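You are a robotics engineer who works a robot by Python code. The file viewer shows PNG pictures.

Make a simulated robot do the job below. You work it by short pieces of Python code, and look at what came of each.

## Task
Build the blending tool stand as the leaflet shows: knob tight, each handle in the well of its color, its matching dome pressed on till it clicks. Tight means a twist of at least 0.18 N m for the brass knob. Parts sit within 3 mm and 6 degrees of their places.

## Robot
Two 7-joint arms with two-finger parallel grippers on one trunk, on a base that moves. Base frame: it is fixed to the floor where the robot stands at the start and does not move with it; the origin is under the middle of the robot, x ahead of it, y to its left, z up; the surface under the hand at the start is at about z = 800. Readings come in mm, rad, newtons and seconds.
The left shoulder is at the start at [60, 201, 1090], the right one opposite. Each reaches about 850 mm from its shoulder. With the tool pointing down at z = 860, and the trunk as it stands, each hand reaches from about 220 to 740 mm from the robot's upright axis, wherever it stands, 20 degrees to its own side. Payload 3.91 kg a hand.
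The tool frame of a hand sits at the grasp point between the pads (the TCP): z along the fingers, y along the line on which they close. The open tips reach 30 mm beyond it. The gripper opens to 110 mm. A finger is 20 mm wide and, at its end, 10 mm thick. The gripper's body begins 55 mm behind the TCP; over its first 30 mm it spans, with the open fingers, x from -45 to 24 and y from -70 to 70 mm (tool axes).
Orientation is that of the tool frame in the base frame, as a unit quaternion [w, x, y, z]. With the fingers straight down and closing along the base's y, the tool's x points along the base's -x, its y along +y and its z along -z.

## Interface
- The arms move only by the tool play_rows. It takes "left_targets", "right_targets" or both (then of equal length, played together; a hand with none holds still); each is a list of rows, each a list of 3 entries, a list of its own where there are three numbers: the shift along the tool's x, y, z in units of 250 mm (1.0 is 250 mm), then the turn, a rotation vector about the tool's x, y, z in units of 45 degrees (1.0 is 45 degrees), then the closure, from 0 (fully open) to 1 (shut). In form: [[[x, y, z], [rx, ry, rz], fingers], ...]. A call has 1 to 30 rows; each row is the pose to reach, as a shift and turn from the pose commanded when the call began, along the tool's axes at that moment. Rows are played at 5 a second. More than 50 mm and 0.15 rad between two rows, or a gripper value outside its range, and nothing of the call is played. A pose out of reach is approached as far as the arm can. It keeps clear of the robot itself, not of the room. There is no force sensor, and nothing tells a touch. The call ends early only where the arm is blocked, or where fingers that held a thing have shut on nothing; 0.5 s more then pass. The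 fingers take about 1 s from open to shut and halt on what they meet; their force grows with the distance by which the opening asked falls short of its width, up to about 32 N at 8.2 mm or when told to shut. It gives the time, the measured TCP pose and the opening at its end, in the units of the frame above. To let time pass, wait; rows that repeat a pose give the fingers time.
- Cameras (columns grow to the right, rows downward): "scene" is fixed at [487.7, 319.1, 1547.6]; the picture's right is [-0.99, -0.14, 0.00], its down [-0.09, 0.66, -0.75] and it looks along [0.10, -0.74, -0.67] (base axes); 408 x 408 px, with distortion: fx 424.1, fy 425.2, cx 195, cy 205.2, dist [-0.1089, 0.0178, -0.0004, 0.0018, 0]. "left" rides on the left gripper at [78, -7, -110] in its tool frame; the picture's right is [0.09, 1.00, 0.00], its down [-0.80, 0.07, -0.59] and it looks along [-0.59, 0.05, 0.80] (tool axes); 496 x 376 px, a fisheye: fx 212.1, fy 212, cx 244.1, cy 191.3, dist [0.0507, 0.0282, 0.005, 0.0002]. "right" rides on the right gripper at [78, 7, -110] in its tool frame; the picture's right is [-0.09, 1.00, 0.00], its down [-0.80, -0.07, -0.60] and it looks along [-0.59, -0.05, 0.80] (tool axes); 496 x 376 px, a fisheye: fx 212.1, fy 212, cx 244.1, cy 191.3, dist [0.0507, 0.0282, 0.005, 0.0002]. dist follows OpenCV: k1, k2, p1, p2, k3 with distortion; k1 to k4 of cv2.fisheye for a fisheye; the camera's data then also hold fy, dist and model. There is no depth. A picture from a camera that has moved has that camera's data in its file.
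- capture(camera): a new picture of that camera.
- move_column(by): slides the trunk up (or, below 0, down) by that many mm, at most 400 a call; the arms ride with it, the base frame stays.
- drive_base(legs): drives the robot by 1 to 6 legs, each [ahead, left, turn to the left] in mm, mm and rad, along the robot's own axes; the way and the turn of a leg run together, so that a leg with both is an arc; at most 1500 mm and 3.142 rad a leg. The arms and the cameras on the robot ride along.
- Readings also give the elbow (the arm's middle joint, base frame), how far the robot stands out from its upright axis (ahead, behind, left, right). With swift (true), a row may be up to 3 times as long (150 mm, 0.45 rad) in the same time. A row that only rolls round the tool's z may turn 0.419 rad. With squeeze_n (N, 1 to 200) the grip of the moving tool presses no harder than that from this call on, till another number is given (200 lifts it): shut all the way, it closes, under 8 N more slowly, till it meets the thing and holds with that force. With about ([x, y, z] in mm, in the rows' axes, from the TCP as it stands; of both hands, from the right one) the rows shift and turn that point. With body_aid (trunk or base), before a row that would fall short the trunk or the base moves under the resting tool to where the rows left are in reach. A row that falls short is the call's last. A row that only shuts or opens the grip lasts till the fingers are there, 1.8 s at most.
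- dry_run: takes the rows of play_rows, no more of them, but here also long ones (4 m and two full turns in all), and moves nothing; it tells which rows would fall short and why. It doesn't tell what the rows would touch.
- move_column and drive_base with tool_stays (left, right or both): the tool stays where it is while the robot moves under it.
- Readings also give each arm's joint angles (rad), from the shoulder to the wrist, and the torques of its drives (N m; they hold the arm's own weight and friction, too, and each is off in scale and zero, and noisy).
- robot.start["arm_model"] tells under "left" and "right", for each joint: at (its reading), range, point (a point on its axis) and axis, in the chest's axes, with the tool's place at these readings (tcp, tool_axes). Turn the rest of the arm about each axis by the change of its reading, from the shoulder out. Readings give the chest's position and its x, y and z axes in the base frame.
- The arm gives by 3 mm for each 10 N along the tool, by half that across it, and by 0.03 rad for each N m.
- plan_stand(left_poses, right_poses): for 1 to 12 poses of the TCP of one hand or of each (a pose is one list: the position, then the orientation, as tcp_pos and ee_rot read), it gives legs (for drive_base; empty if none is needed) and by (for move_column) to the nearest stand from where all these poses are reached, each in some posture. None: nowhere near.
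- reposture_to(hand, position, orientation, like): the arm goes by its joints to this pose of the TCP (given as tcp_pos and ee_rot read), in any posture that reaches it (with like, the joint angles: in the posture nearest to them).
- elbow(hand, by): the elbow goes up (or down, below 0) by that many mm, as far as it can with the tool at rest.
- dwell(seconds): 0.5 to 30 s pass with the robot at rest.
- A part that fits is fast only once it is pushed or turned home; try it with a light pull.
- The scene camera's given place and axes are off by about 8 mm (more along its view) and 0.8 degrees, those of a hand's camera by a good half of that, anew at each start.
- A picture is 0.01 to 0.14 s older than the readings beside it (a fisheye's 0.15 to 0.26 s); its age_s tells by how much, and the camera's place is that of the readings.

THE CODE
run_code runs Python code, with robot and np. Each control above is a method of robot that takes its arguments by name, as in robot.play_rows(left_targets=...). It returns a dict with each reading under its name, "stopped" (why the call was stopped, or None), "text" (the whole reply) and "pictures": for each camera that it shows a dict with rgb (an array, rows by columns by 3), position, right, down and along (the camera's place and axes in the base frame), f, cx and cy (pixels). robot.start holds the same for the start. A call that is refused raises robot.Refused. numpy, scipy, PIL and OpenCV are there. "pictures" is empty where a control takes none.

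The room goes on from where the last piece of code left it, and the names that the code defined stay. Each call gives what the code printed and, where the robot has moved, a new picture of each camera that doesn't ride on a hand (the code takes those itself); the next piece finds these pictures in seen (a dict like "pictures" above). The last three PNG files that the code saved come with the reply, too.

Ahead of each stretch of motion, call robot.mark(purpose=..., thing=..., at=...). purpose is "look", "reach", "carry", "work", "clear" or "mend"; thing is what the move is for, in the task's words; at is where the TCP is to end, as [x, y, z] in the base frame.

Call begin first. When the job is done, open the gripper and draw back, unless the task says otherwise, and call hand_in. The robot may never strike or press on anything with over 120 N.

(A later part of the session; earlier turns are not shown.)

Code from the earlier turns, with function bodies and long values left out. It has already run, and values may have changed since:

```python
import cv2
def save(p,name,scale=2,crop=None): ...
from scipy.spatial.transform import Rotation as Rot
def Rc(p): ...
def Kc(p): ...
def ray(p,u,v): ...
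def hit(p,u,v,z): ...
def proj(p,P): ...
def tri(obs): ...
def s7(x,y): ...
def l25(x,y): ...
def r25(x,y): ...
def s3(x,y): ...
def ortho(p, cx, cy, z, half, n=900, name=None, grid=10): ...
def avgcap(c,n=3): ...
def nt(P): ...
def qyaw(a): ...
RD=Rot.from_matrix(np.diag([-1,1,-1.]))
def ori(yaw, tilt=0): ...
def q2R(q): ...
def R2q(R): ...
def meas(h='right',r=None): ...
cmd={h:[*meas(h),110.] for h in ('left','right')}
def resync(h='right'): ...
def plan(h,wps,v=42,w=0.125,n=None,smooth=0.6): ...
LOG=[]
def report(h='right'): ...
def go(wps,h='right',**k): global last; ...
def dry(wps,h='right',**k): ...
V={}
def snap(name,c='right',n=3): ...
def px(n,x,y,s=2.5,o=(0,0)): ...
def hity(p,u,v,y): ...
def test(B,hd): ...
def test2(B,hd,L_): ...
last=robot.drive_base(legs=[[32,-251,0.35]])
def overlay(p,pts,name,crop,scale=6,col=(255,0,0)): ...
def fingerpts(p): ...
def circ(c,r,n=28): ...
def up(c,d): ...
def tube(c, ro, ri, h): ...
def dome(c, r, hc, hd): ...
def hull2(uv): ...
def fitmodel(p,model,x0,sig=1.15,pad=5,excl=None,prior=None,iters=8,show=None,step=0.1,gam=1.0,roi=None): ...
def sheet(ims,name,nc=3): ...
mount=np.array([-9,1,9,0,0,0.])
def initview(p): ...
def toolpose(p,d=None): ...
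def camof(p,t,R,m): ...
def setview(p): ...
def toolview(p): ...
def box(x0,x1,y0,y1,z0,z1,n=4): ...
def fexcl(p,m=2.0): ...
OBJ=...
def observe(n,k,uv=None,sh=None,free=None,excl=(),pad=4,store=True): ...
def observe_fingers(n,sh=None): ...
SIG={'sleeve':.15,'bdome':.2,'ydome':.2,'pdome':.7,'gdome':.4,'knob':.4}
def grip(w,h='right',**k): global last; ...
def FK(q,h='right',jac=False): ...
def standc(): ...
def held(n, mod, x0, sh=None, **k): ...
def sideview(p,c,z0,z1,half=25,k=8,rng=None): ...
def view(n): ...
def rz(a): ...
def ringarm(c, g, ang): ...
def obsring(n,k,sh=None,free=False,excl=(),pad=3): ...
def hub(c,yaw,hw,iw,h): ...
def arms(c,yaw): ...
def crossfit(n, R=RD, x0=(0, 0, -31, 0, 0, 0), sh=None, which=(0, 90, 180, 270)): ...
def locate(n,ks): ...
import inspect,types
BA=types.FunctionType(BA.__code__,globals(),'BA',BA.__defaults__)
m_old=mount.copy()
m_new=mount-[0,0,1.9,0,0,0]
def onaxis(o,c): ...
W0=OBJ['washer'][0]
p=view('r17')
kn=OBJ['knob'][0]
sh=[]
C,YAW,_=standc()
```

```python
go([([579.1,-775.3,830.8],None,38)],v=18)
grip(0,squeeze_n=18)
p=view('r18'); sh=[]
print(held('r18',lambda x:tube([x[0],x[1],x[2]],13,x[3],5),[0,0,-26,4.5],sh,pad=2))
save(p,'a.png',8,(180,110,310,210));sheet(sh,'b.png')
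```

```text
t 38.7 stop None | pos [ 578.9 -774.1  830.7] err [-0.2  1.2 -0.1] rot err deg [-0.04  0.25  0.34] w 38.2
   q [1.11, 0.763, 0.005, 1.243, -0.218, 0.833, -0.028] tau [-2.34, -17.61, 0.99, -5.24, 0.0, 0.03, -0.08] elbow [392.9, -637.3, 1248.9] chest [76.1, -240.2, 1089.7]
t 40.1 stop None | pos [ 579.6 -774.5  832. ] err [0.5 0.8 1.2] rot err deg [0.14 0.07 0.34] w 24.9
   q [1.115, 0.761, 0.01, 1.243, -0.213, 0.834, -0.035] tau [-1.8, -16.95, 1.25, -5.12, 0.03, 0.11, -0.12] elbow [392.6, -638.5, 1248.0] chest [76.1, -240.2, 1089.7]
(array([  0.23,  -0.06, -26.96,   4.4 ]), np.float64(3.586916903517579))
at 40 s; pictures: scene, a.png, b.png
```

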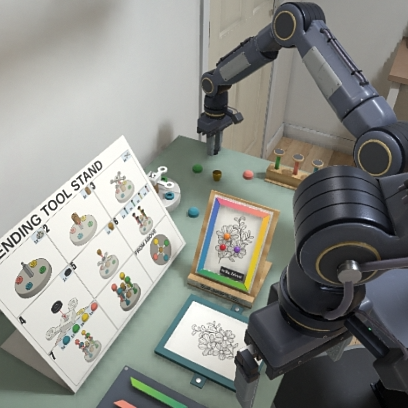

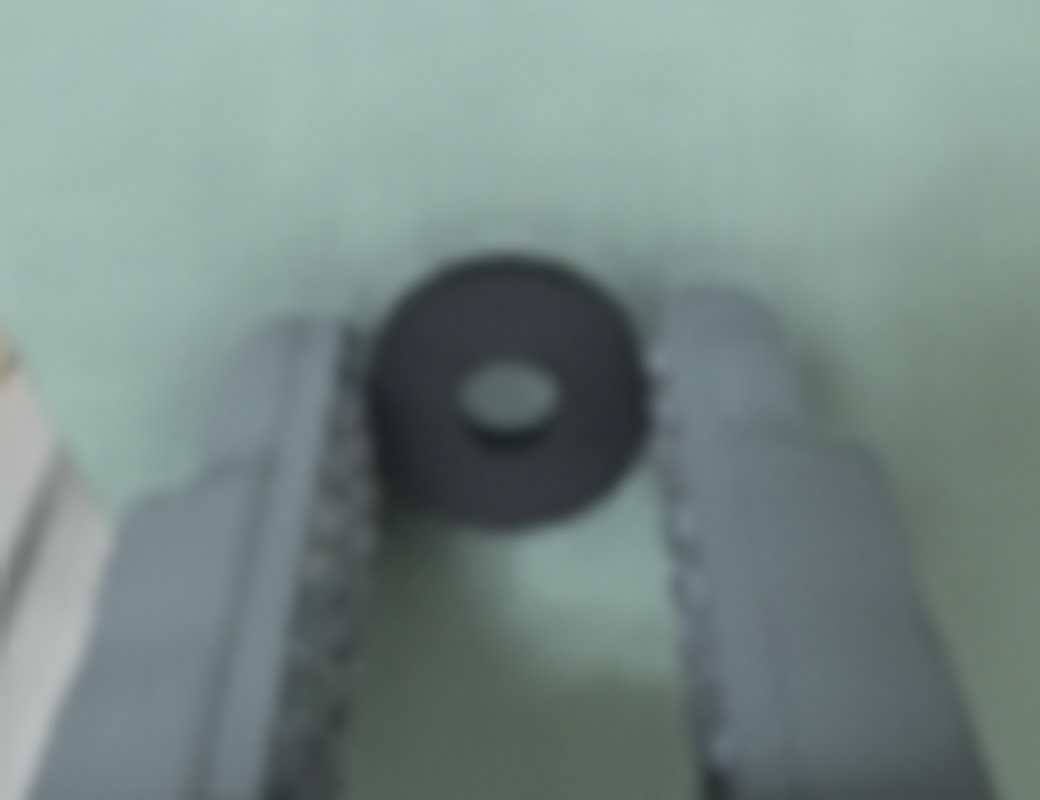

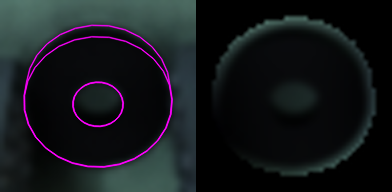

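```python
robot.mark(purpose='carry',thing='black washer',at=[717,-533,909])
go([([583,-768,890],None,None),([670,-615,955],ori(-24),None),([717.4,-534,955],ori(-19.6),None),([717.4,-534,928],None,None)],v=34,smooth=.4)
p=view('r19'); sh=[]
print(held('r19',lambda x:tube([x[0],x[1],x[2]],13,x[3],5),[0,0,-26.5,4.5],sh,pad=2))
print(crossfit('r19',x0=(0,0,-61.5,0,0,0),sh=sh,which=(90,180,270)))
save(p,'a.png',6,(130,30,360,230));sheet(sh,'b.png',4)
```

```text
t 43.2 stop None | pos [ 717.3 -531.9  928.3] err [-0.1  2.1  0.3] rot err deg [-0.07  0.25  0.37] w 24.9
   q [0.56, 0.717, 0.052, 1.227, -0.389, 1.052, 0.333] tau [-3.98, -16.94, 1.86, -5.42, -0.06, -0.02, -0.06] elbow [445.6, -529.7, 1290.0] chest [76.7, -240.8, 1091.0]
(array([ -0.91,  -0.17, -26.23,   4.26]), np.float64(3.4055253377799235))
(array([  0.98,  -0.67, -61.63,   0.01,  -0.17,  -0.2 ]), array([ 0.1 , -0.1 ,  0.01,  0.17, -0.11, -0.09,  0.01, -0.17]))
at 43 s; pictures: scene, a.png, b.png
```

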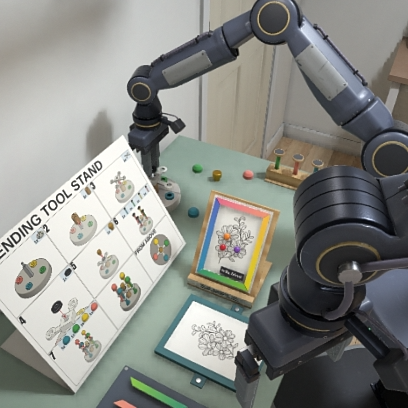

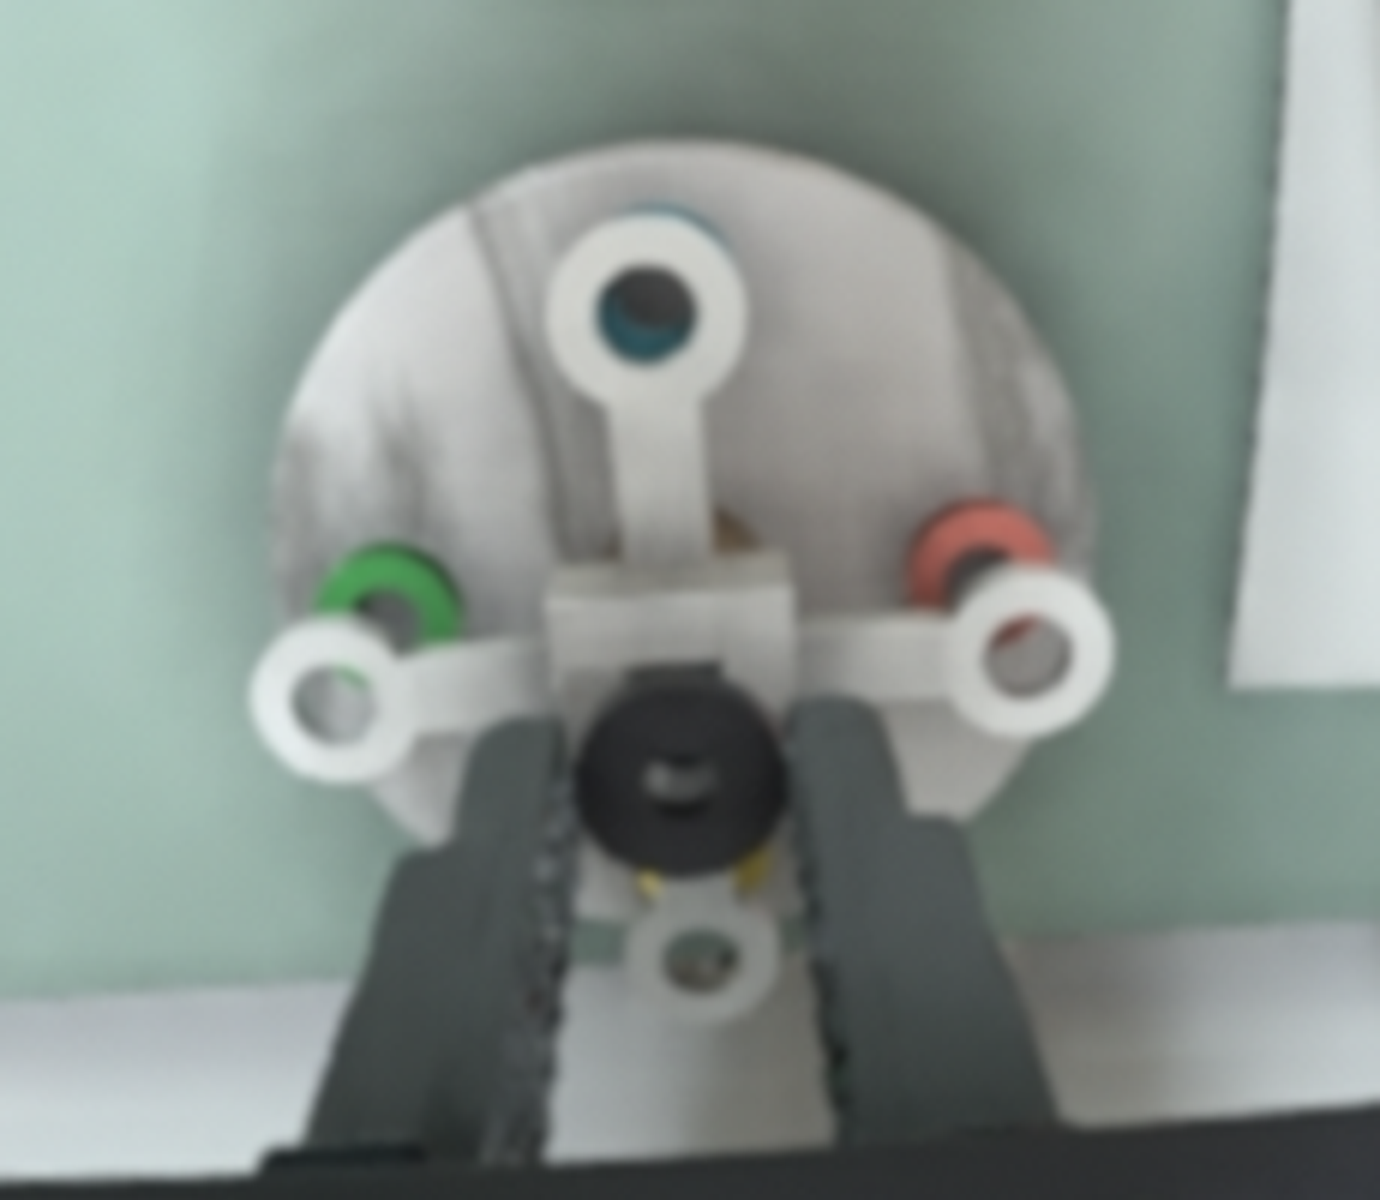

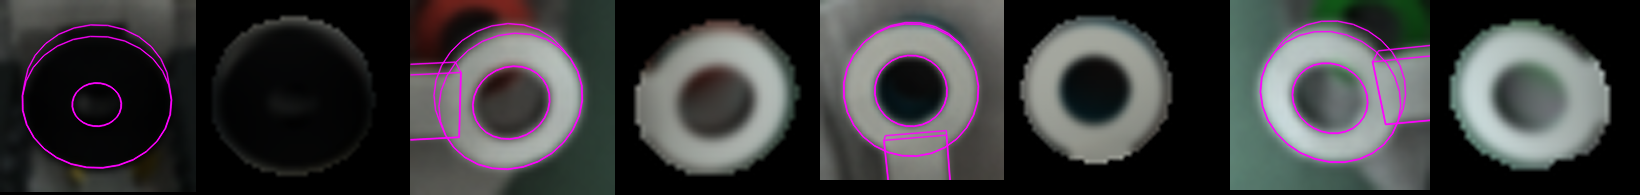

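```python
def cropimg(p,crop,k=8,g=.6):
    o=np.clip(p['rgb'][crop[1]:crop[3],crop[0]:crop[2]],0,255); o=255*((o-o.min())/(o.max()-o.min()))**g
    return cv2.resize(o.astype(np.uint8),None,fx=k,fy=k,interpolation=cv2.INTER_CUBIC)
sheet([cropimg(V[n],(215,130,272,185),12) for n in ('r18','r19')],'a.png')
for GAM in (1.0,2.2):
  for n in ('r18','r19'): print(n,held(n,lambda x:tube([x[0],x[1],-26.5],13,4.5,5),[0,0],None,pad=2,excl=[[(232,135),(254,135),(254,146),(232,146)]]))
print(crossfit('r16',x0=(.5,0,-30,0,0,0))[0])
q=dict(V['r16']); q.update(camof(q,np.zeros(3),RD,mount)); print([hit(q,*px('r16',688,882,6,(130,30))[1:],z) for z in (-5,-6,-7)])
```

```text
r18 (array([ 0.04, -0.11]), np.float64(5.945421841951199))
r19 (array([-0.11, -0.09]), np.float64(4.903670952253606))
r18 (array([ 0.08, -0.07]), np.float64(3.5933928217406916))
r19 (array([-0.13, -0.23]), np.float64(2.9055810206230612))
[  0.43  -0.23 -29.58  -0.19   0.06  -0.3 ]
[array([-0.36,  0.83, -5.  ]), array([ 0.27,  0.78, -6.  ]), array([ 0.91,  0.74, -7.  ])]
at 43 s; pictures: a.png
```

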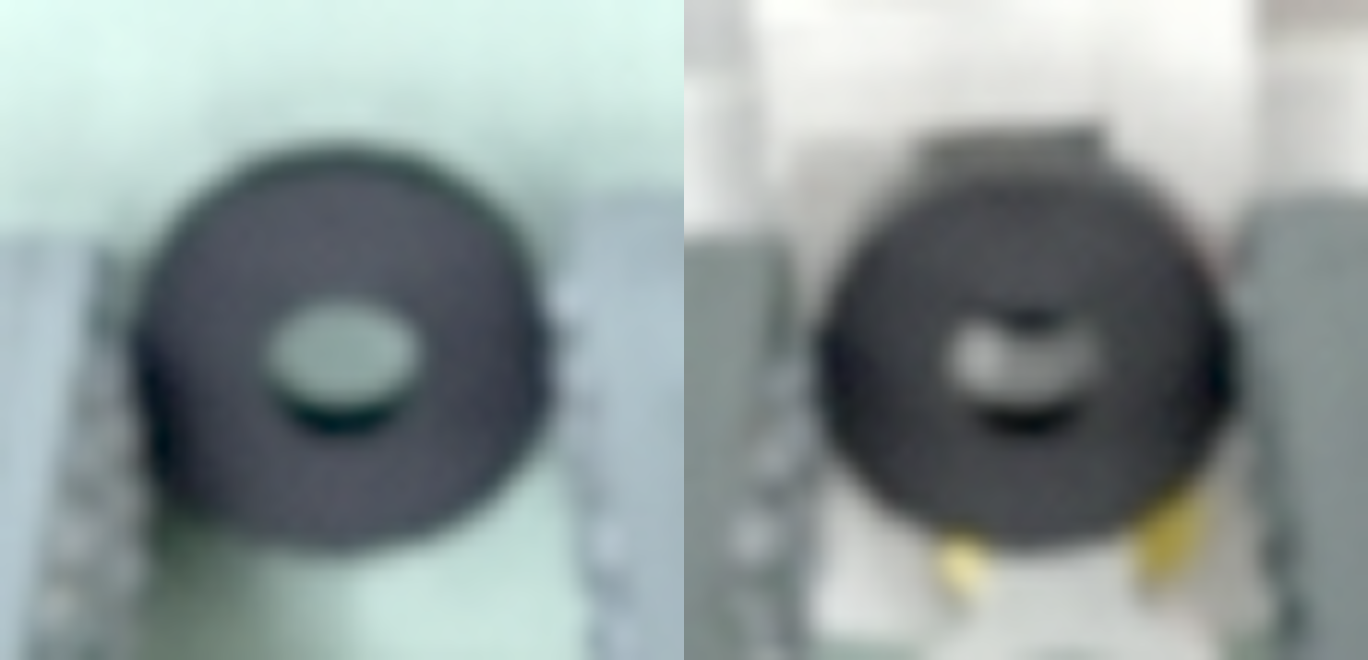

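```python
GAM=2.2
go([([718.2,-534.3,924],None,None),([718.2,-534.3,915],None,None)],v=5,smooth=.2)
p=view('r20'); print(crossfit('r20',x0=(0,0,-48.5,0,0,0),which=(90,180,270))[0])
sheet([cropimg(V[n],(205,120,282,195),9) for n in ('r19','r20')],'a.png')
```

```text
t 44.6 stop None | pos [ 718.7 -533.4  914.9] err [ 0.5  0.9 -0.1] rot err deg [-0.07  0.25  0.26] w 24.9
   q [0.565, 0.742, 0.049, 1.223, -0.391, 1.03, 0.332] tau [-3.93, -16.33, 2.11, -5.91, -0.05, 0.1, -0.14] elbow [447.3, -528.9, 1283.1] chest [76.7, -240.8, 1091.0]
[ -0.64  -0.26 -48.47   0.05  -0.18  -0.23]
at 45 s; pictures: scene, a.png
```

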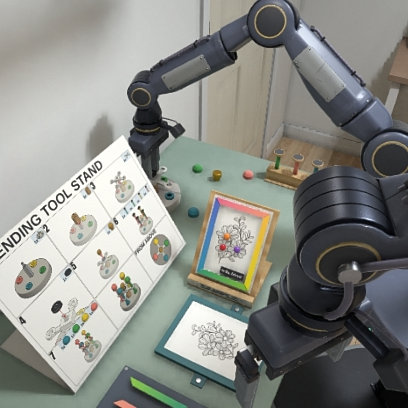

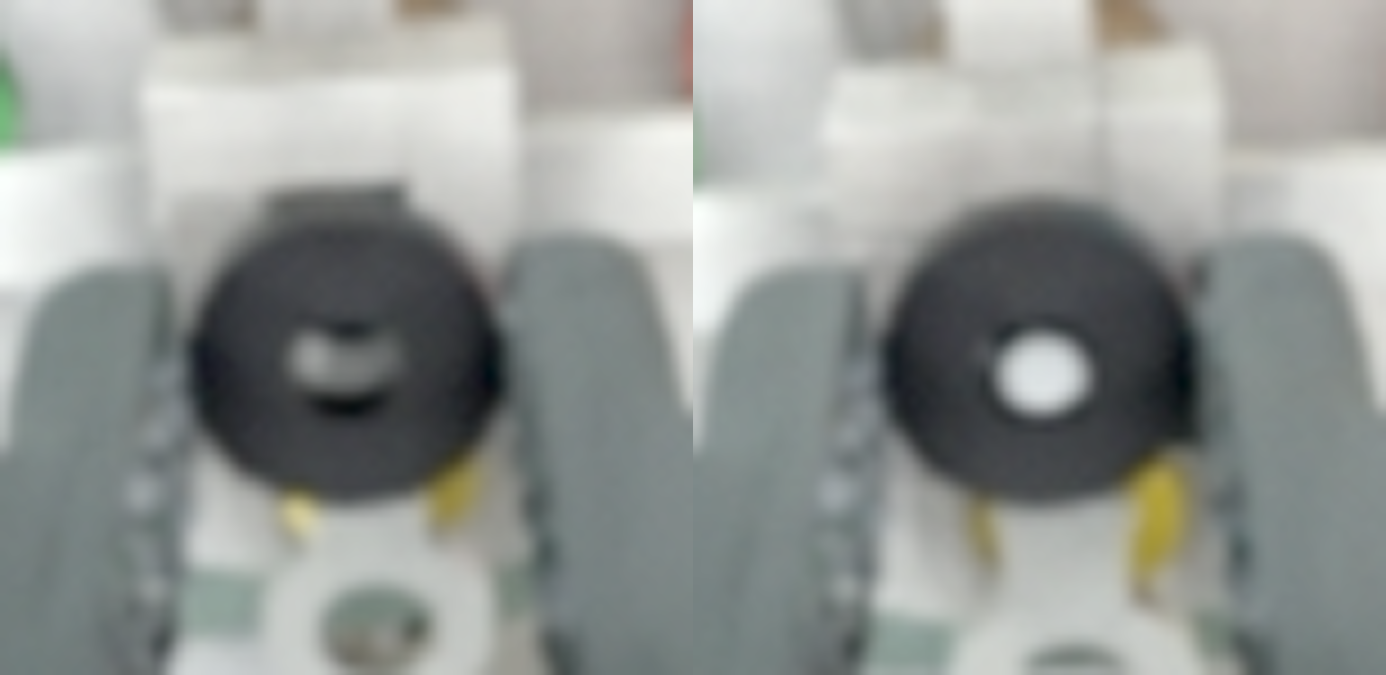

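```python
go([([717.9,-534.1,909.2],None,None)],v=6)
robot.mark(purpose='clear',thing='black washer',at=[718,-534,945])
grip(42)
p=view('r21'); print(crossfit('r21',x0=(0,0,-42.5,0,0,0),which=(90,180,270))[0])
sheet([cropimg(V[n],(195,110,292,205),9) for n in ('r21',)],'a.png')
for a in [(145,475),(320,391),(465,333),(125,497)]: print(nt(hit(*px('r17',*a),0)))
# door casing: upright edge seen from several places
def planeof(n,a,b,s=2.5):
    p=V[n]; N=np.cross(ray(*px(n,*a,s)),ray(*px(n,*b,s))); N/=np.linalg.norm(N); return N,p['position']
A=[];b=[]
for n,a,s in [('r7',(20,560),2.5),('r2',(20,425),2.5),('r0',(60,750),2.5),('s0',(598,200),3),('r12',(15,500),2.5),('r17',(400,550),2.5)]:
    d=ray(*px(n,*a,s)); N=np.array([-d[1],d[0]]);N/=np.linalg.norm(N);A.append(N);b.append(N@V[n]['position'][:2])
X=np.linalg.lstsq(np.array(A[:5]),np.array(b[:5]),rcond=None)[0]; print(nt(np.r_[X,0]),np.array(A)@X-b)
```

```text
t 45.4 stop None | pos [ 718.4 -533.9  909.6] err [0.5 0.2 0.4] rot err deg [-0.07  0.25  0.26] w 24.9
   q [0.569, 0.75, 0.045, 1.225, -0.391, 1.018, 0.332] tau [-3.78, -16.43, 2.06, -5.23, -0.01, -0.02, -0.11] elbow [453.4, -530.5, 1279.3] chest [76.6, -240.8, 1091.1]
t 46.2 stop None | pos [ 718.4 -533.8  909.4] err [0.5 0.3 0.2] rot err deg [-0.07  0.25  0.26] w 42.0
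   q [0.569, 0.75, 0.045, 1.223, -0.391, 1.019, 0.332] tau [-4.2, -16.23, 2.12, -5.79, 0.01, 0.14, -0.1] elbow [453.4, -530.5, 1279.3] chest [76.7, -240.8, 1091.0]
[ -0.42  -0.46 -42.48  -0.21  -0.19  -0.22]
[  968.37 -1995.28     0.  ]
[  979.86 -1269.75     0.  ]
[ 989.11 -894.65    0.  ]
[  998.06 -2160.29     0.  ]
[ 986.45 -766.18    0.  ] [ 2.58 -2.68  2.56 -0.75 -1.57 17.71]
at 46 s; pictures: scene, a.png
```

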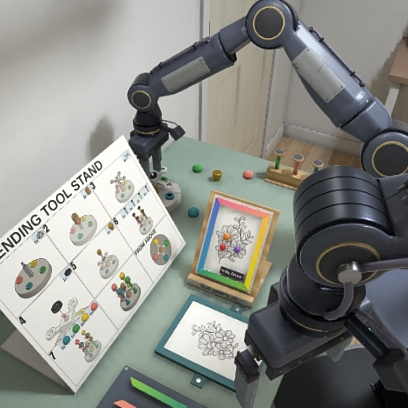

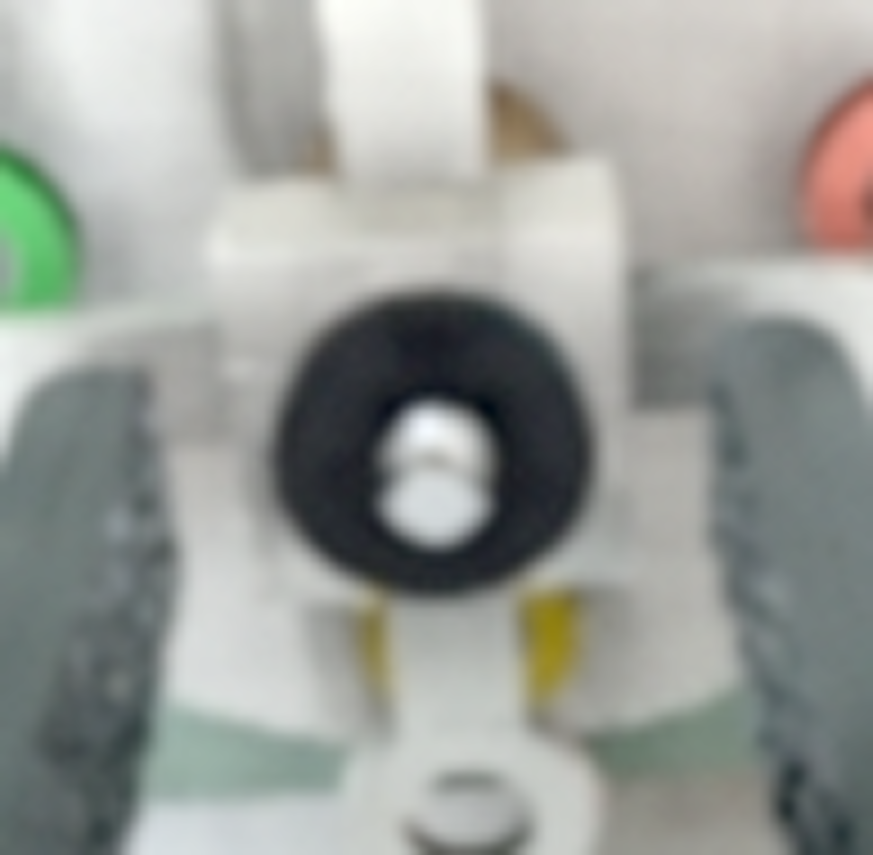

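```python
def ringsobs(n,ks='gbp',sh=None,excl=()):
    for k in ks: obsring(n,k+'ring',sh,excl=excl,pad=2)
for k,a in dict(y=0,p=90,b=180,g=270).items():
    OBJ[k+'ring']=[np.r_[C[:2],866.8]+rz(YAW+a).apply([50,0,0]),(lambda a:lambda c,g:ringarm(c,g,a))(YAW+a+180),[12.6,6.75,5]]; SIG[k+'ring']=.15
ringsobs('r19','gbpy');ringsobs('r21','gbpy');ringsobs('r16','gbpy')
robot.mark(purpose='reach',thing='brass knob',at=[557,-641,838])
go([([717.9,-534.1,950],None,None),([620,-600,945],ori(40),46),([557,-642.2,880],ori(70),46)],v=34,smooth=.45)
p=view('r22'); save(p,'a.png',2.5)
sh=[];observe('r22','knob',sh=sh,free=[0,1]);sheet(sh,'b.png')
```

```text
r19 gring [ 700.33 -580.2 ] 5.1
r19 bring [ 669.93 -516.55] 3.1
r19 pring [ 733.65 -486.23] 4.5
r19 yring [ 764. -550.] 2.7
r21 gring [ 700.48 -581.88] 3.9
r21 bring [ 670.07 -517.3 ] 4.2
r21 pring [ 733.94 -487.4 ] 3.5
r21 yring [ 764.17 -551.49] 2.2
r16 gring [ 700.8  -581.77] 3.4
r16 bring [ 670.45 -517.07] 3.8
r16 pring [ 734.72 -486.74] 3.3
r16 yring [ 765.18 -551.3 ] 1.5
t 49.8 stop None | pos [ 557.5 -641.2  881.1] err [0.5 1.  1.1] rot err deg [0.12 0.23 0.21] w 44.8
   q [1.134, 0.508, 0.314, 1.714, -0.564, 0.747, -1.37] tau [-2.43, -14.0, 2.22, -4.0, -0.09, -0.02, -0.04] elbow [350.0, -612.5, 1315.8] chest [76.2, -241.2, 1090.7]
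r22 knob [ 556.04 -641.97   11.16    5.  ] z 825.5 rms 11.4
at 50 s; pictures: scene, a.png, b.png
```

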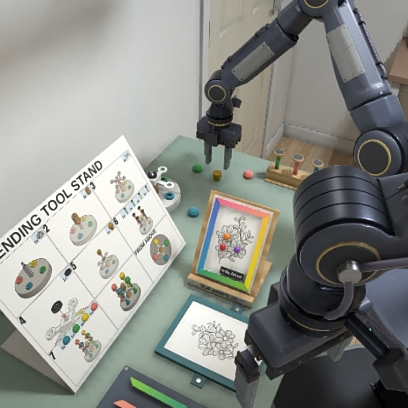

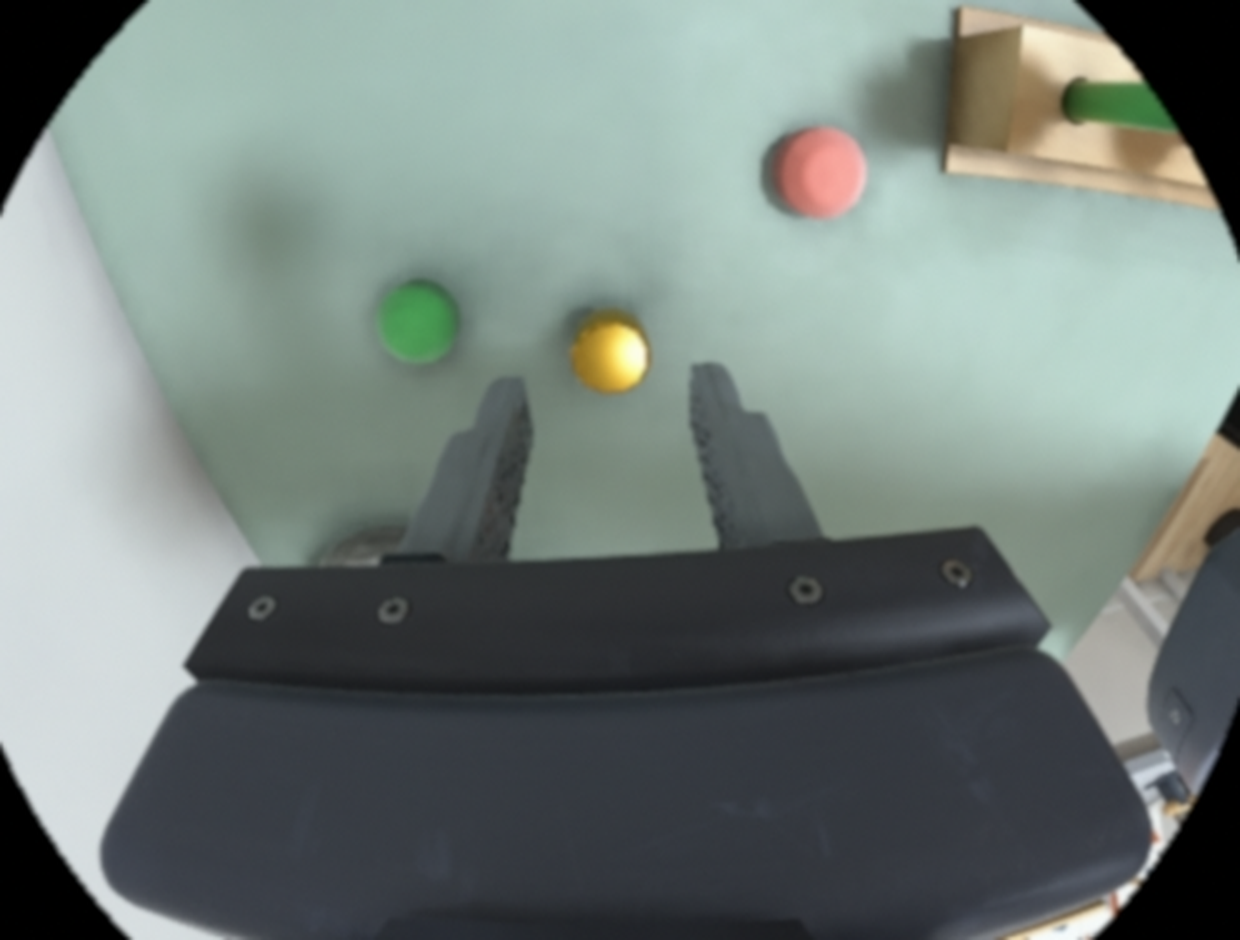

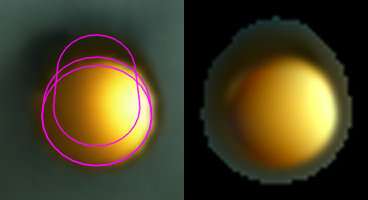

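```python
def chroma(p):
    q=dict(p); im=np.asarray(p['rgb'],float)+8; q['rgb']=255*im/im.sum(2,keepdims=True)*2; return q
def knobsil(c,r=13,h=15): return [[np.vstack([circ(c,r-1.2),circ(up(c,-1.2),r),circ(up(c,-h),r)])]]
sh=[]
for n in ('r22','r5','r4','r3','r17','r14','r8','r7'):
    q=chroma(V[n]); q['rgb']=np.repeat(np.clip((q['rgb'][...,0]-q['rgb'][...,2]+30),0,110)[...,None],3,2)*2
    print(n,fitmodel(q,lambda x:knobsil([x[0],x[1],825.5],x[2]),[557,-641.4,13],sig=1,show=sh,pad=3))
sheet(sh,'b.png',4)
overlay(p,proj(p,np.vstack([circ([557.05,-641.4,824.5],13,60),circ([557.05,-641.4,810.5],13,60)])),'a.png',(215,110,275,170),14)
print(toolpose(p)[0])
```

```text
r22 (array([ 556.12, -641.49,   13.19]), np.float64(24.620977035172302))
r5 (array([ 557.58, -641.6 ,   13.39]), np.float64(16.639802301279627))
r4 (array([ 557.93, -641.7 ,   13.2 ]), np.float64(13.323263016301377))
r3 (array([ 557.67, -641.92,   13.21]), np.float64(13.115984449397246))
r17 (array([ 557.88, -641.18,   13.41]), np.float64(20.59886470749481))
r14 (array([ 556.79, -641.53,   13.38]), np.float64(20.350493202461525))
r8 (array([ 557.06, -641.48,   13.35]), np.float64(21.033152251208403))
r7 (array([ 557.01, -641.27,   13.34]), np.float64(16.195796124030565))
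[ 556.89 -641.92  880.53]
at 50 s; pictures: b.png, a.png
```

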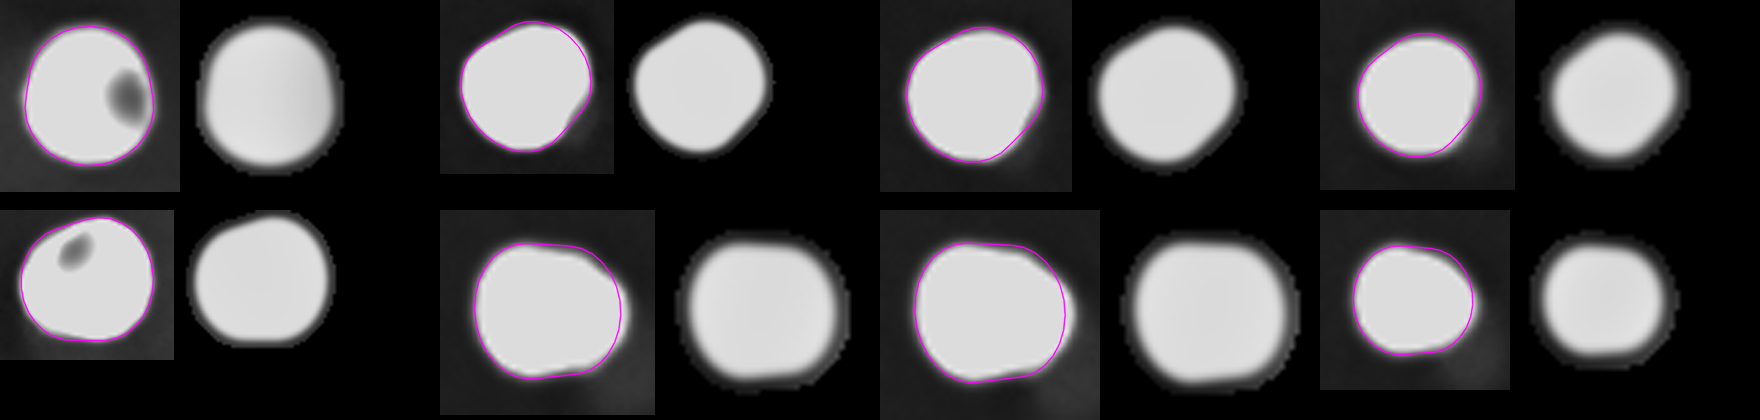

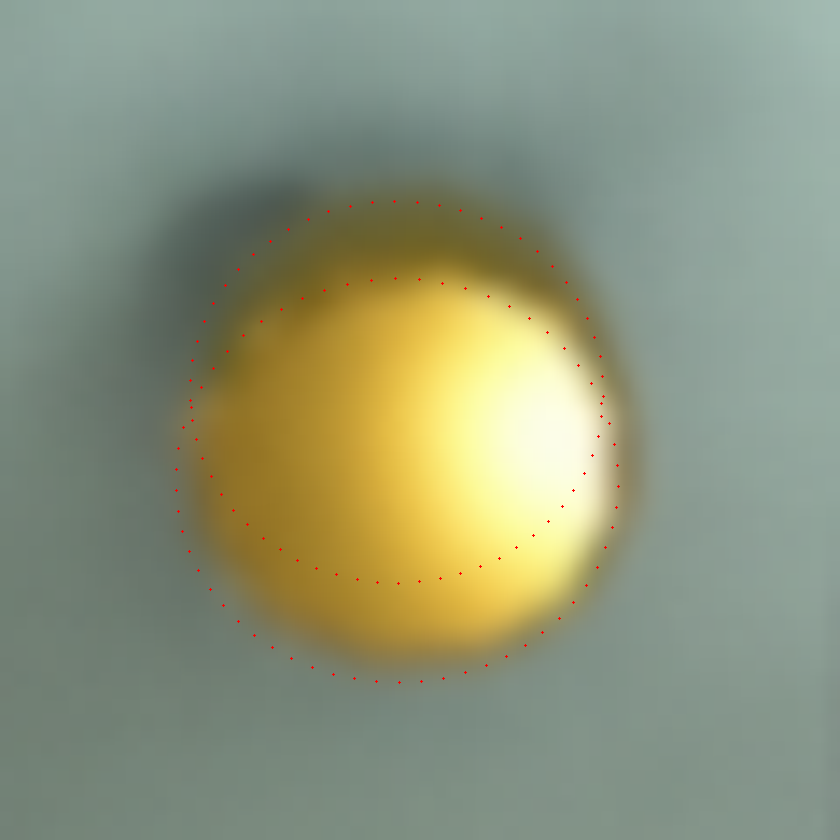

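```python
go([([556.4,-641.9,838.5],None,40)],v=20)
p=view('r23')
def knobheld(n,z,sh=None,free=False,top=110):
    q=chroma(V[n]); q['rgb']=np.repeat(np.clip((q['rgb'][...,0]-q['rgb'][...,2]+30),0,top)[...,None],3,2)*2; q.update(camof(q,np.zeros(3),RD,mount))
    return fitmodel(q,lambda x:knobsil([x[0],x[1],z],x[2]),[0,0,13],sig=1,show=sh,pad=3)
sh=[];z=825.5-toolpose(p)[0][2];print(z,knobheld('r23',z,sh));sheet(sh,'b.png');save(p,'a.png',8,(180,110,310,210))
```

```text
t 51.1 stop None | pos [ 556.9 -641.7  837.9] err [ 0.5  0.2 -0.6] rot err deg [-0.12 -0.23  0.21] w 42.0
   q [1.133, 0.602, 0.293, 1.714, -0.648, 0.658, -1.304] tau [-2.5, -14.6, 2.16, -3.45, -0.12, 0.04, -0.06] elbow [365.9, -626.1, 1291.7] chest [76.6, -240.9, 1089.3]
-12.462306283766111 (array([ 1.13, -0.41, 13.31]), np.float64(9.70499112411766))
at 51 s; pictures: scene, b.png, a.png
```

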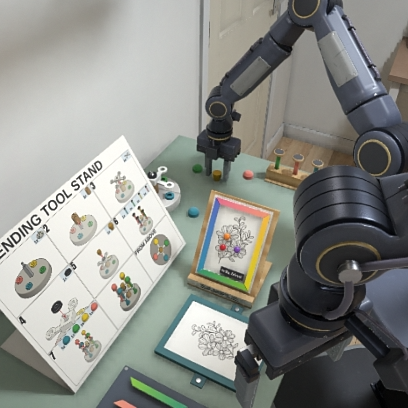

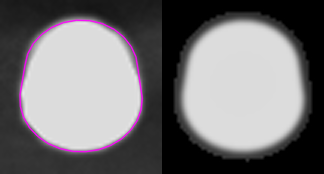

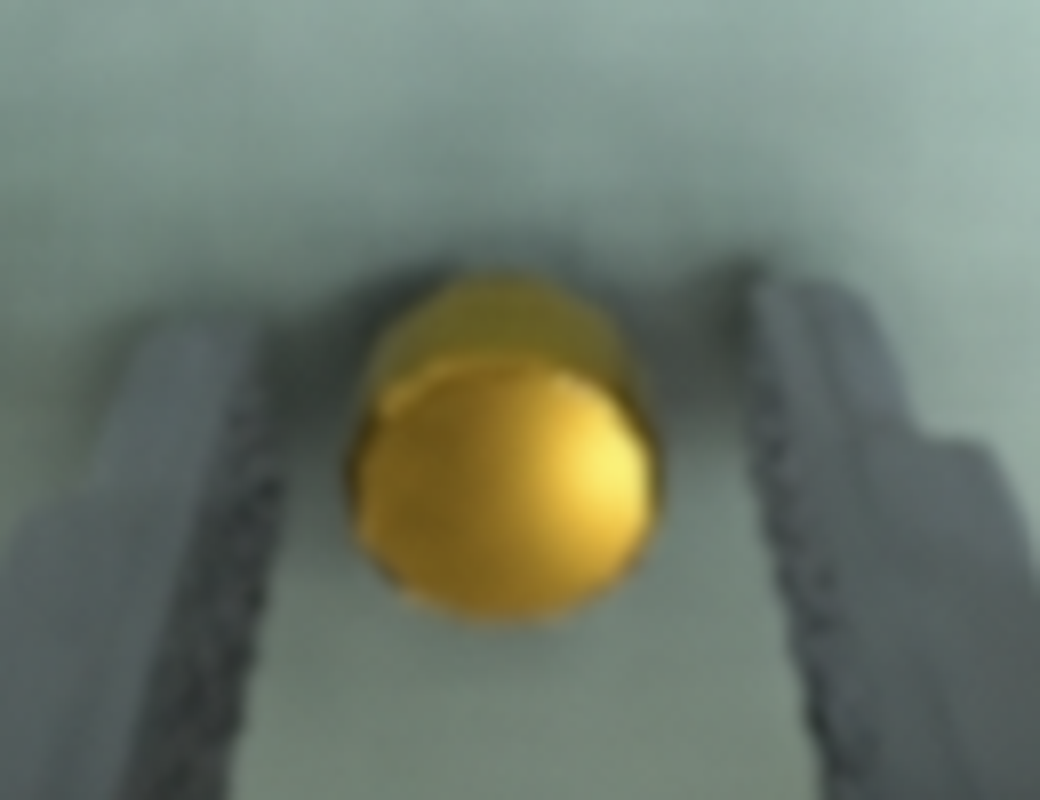

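```python
def rowsto(poses,**k):
    # poses: list of (pos,R,width), one row each
    global last
    p0,Rr,_=cmd['right']
    rows=[[(Rr.inv().apply(np.array(p,float)-p0)/250).tolist(),((Rr.inv()*R).as_rotvec()/(np.pi/4)).tolist(),float(np.clip(1-w/110,0,1))] for p,R,w in poses]
    last=robot.play_rows(right_targets=rows,**k); cmd['right']=[np.array(poses[-1][0],float),poses[-1][1],poses[-1][2]]; LOG.append((cmd['right'],last)); report()
P=[556.8,-641.2,838.5]
rowsto([(P,ori(70),34)]); grip(0,squeeze_n=20)
p=view('r24'); sh=[];z=825.5-toolpose(p)[0][2];print(z,knobheld('r24',z,sh));sheet(sh,'b.png');save(p,'a.png',8,(180,110,310,210))
wp=[([560,-638,900],ori(80),None),([680,-560,965],ori(128),None),([717.4,-534,962],ori(140),None),([717.4,-534,938],None,None)]
dry(wp,v=34,smooth=.4)
```

```text
t 52.2 stop None | pos [ 558.7 -641.1  838.9] err [1.9 0.1 0.4] rot err deg [-0.07  0.09  0.21] w 34.0
   q [1.131, 0.604, 0.293, 1.712, -0.646, 0.661, -1.304] tau [-2.07, -15.07, 2.14, -3.47, -0.09, -0.04, -0.07] elbow [365.9, -626.1, 1291.7] chest [76.6, -240.9, 1089.3]
t 53.4 stop None | pos [ 556.2 -641.9  839. ] err [-0.6 -0.7  0.5] rot err deg [0.   0.   0.05] w 25.7
   q [1.136, 0.604, 0.297, 1.712, -0.642, 0.66, -1.309] tau [-1.54, -14.33, 2.6, -3.92, -0.01, 0.03, -0.15] elbow [365.4, -622.9, 1289.1] chest [76.6, -240.9, 1089.3]
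-13.49514358863712 (array([ 1.3 ,  0.01, 13.57]), np.float64(9.775882481378527))
13 every row is in reach
at 53 s; pictures: scene, b.png, a.png
```

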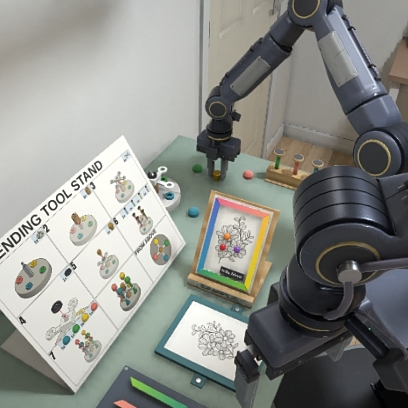

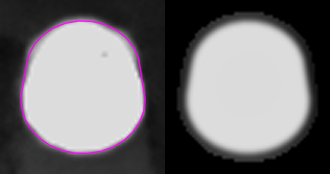

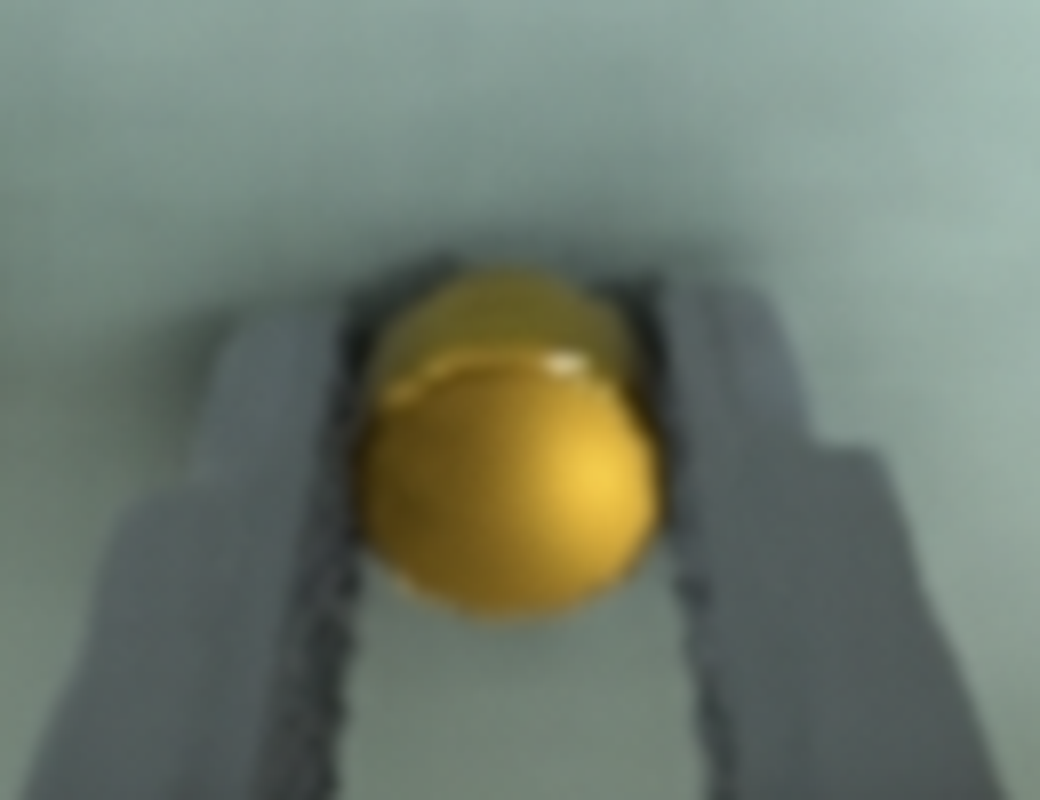

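```python
robot.mark(purpose='carry',thing='brass knob',at=[718,-534,927])
wp=[([560,-638,900],ori(80),None),([680,-560,965],ori(128),None),([718.0,-534.4,962],ori(140),None),([718.0,-534.4,938],None,None)]
go(wp,v=34,smooth=.4)
p=view('r25'); save(p,'a.png',2.5); sh=[]
print(crossfit('r25',x0=(1,0,-71,0,0,YAW-140+180),sh=sh,which=(90,180,270)));print(knobheld('r25',-13,sh));sheet(sh,'b.png',4)
```

```text
t 56.6 stop None | pos [ 718.7 -532.1  938. ] err [0.7 2.3 0. ] rot err deg [ 0.22 -0.08  0.12] w 25.7
   q [0.841, 0.764, 0.571, 1.216, -0.763, 1.19, -2.26] tau [-4.08, -16.79, 4.41, -5.33, -0.01, 0.11, -0.09] elbow [431.3, -589.2, 1257.4] chest [77.0, -240.6, 1089.3]
(array([  1.57,   1.78, -70.59,  -0.25,  -0.02,  20.61]), array([-0.01,  0.08, -0.07, -0.07,  0.08, -0.01, -0.25, -0.02]))
(array([ 0.93,  0.02, 13.17]), np.float64(14.979830687586187))
at 57 s; pictures: scene, a.png, b.png
```

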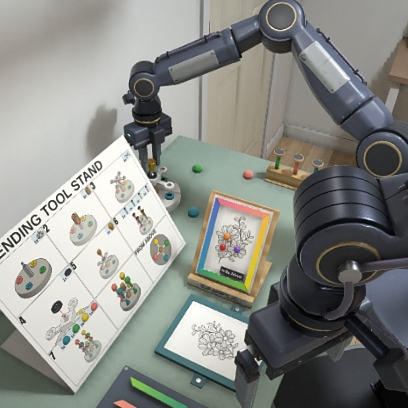

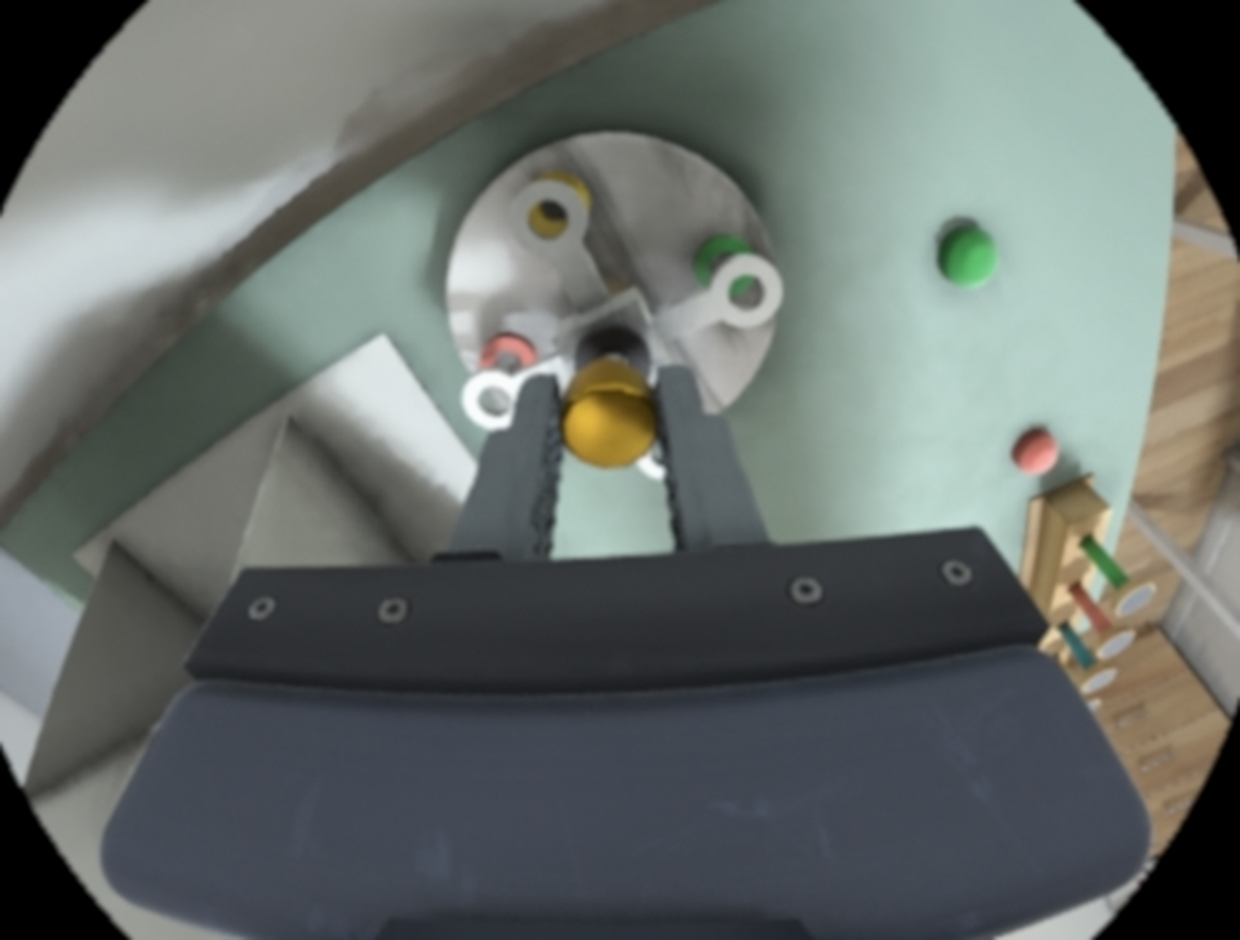

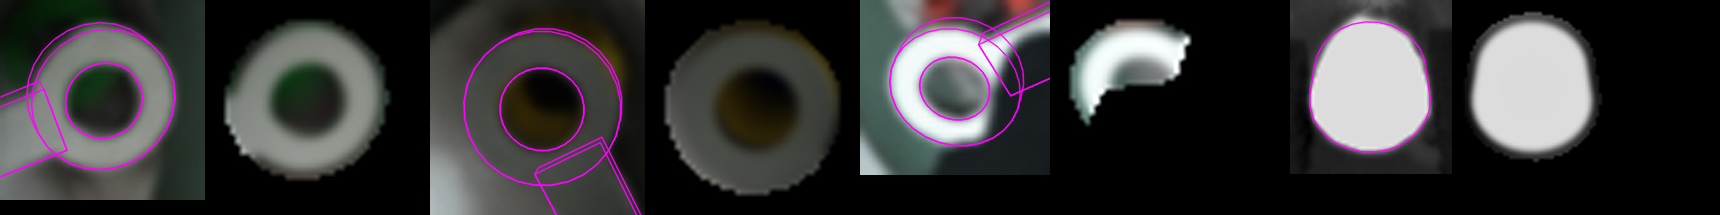

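```python
def ringcon(K):
    if 'yring' not in K: return []
    z=np.array([K[k+'ring'][2] for k in 'gbpy']); a=K['yring']-K['bring'];b=K['pring']-K['gring']
    return np.r_[(z-z.mean())/.3,(K['gring']+K['pring']-K['bring']-K['yring'])/.1,(a[0]-b[1])/.1,(a[1]+b[0])/.1,(np.linalg.norm(a)-100)/.15]
ringsobs('r25','gpy')
BA(verbose=False,extra=ringcon); C,YAW,_=standc(); RC=np.mean([OBJ[k+'ring'][0] for k in 'gbpy'],0); print(C,RC,toolpose(p)[0],p['d'])
print(crossfit('r25',x0=(1,0,-71,0,0,YAW-140+180),which=(90,180,270))[0],knobheld('r25',-13))
for a in [(350,153),(590,15),(130,325)]: print(nt(hit(*px('r25',*a),0)))
print(nt(hit(*px('r25',386,335),799.7)),nt(hit(*px('r25',476,465),799.7)))
overlay(p,proj(p,np.vstack([circ(np.r_[C[:2],882.8],13,60),circ(np.r_[C[:2],882.8],4,30)])),'a.png',(215,110,275,170),14)
```

```text
r25 gring [ 699.7  -580.14] 4.1
r25 pring [ 733.74 -485.47] 11.7
r25 yring [ 763.42 -549.17] 3.2
cost 127.00482187926423 dof 242 mount [-7.62 -0.84  4.42 -0.14 -0.04 -0.53] +- [0.42 0.35 0.53 0.1  0.12 0.09] wo,pre [ 0.49 -0.5  -0.1   0.04]
[ 717.19 -533.2   833.25] [ 716.99 -533.62  867.59] [ 718.32 -533.17  937.35] [ 0.05 -0.5  -0.32 -0.03  0.03 -0.04]
[  1.4    1.8  -70.24  -0.18  -0.01  20.63] (array([ 0.94, -0.02, 13.21]), np.float64(14.974590049618422))
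[1124.18  166.71    0.  ]
[1124.98 -338.44    0.  ]
[1151.39  932.97    0.  ]
[ 886.71 -144.86  799.7 ] [ 798.24 -145.12  799.7 ]
at 57 s; pictures: a.png
```

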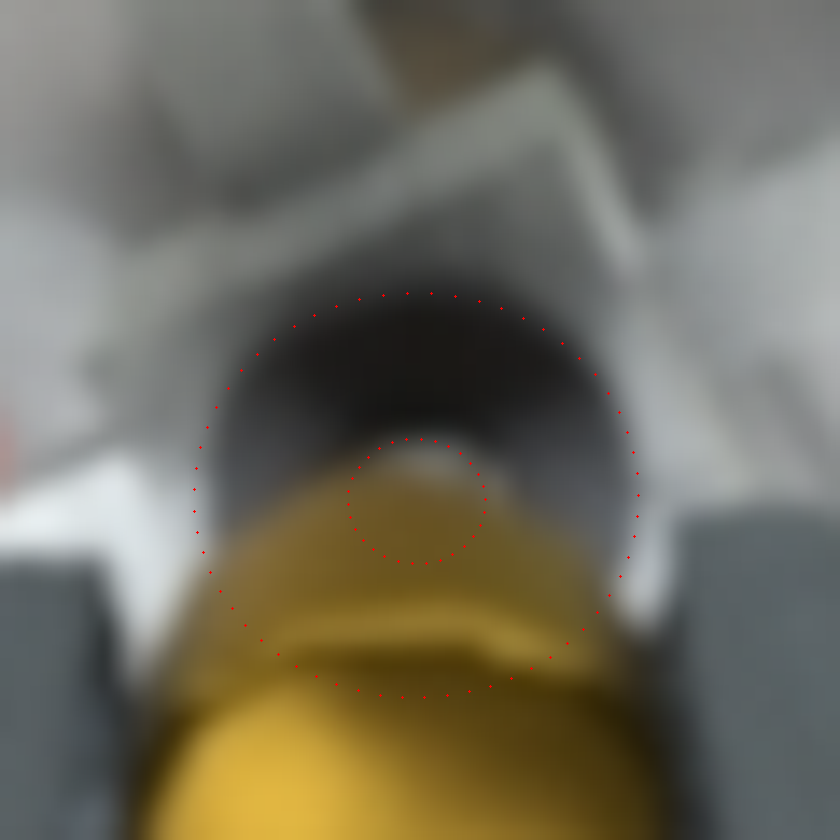

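```python
t,R=toolpose(p); kb=t+(R*RD.inv()).apply([.94,0,-38.7]); print(kb,C-kb,np.degrees((R*cmd['right'][1].inv()).as_rotvec()))
d=(C-kb)*[1,1,0]
P=cmd['right'][0]+d
go([(P+[0,0,-3],None,None),(P+[0,0,-11],None,None)],v=4,smooth=.2)
p=view('r26'); print(crossfit('r26',x0=(1,0,-60,0,0,YAW-140+180),which=(90,180,270))[0],knobheld('r26',-13))
sheet([cropimg(V[n],(195,100,292,200),7,1) for n in ('r25','r26')],'a.png')
```

```text
[ 717.63 -532.51  898.65] [ -0.44  -0.69 -65.4 ] [ 0.08 -0.05  0.26]
t 57.7 stop None | pos [ 717.8 -533.3  927. ] err [0.24 1.79 0.  ] rot err deg [0.25 0.03 0.38] w 25.7
   q [0.859, 0.787, 0.593, 1.223, -0.792, 1.18, -2.244] tau [-2.93, -18.33, 3.75, -5.73, -0.26, -0.07, -0.16] elbow [431.3, -592.8, 1250.7] chest [76.7, -238.7, 1091.0]
[  1.31   0.33 -60.36   0.14   0.74  20.49] (array([ 1.  , -0.07, 13.26]), np.float64(17.399245884694604))
at 58 s; pictures: scene, a.png
```

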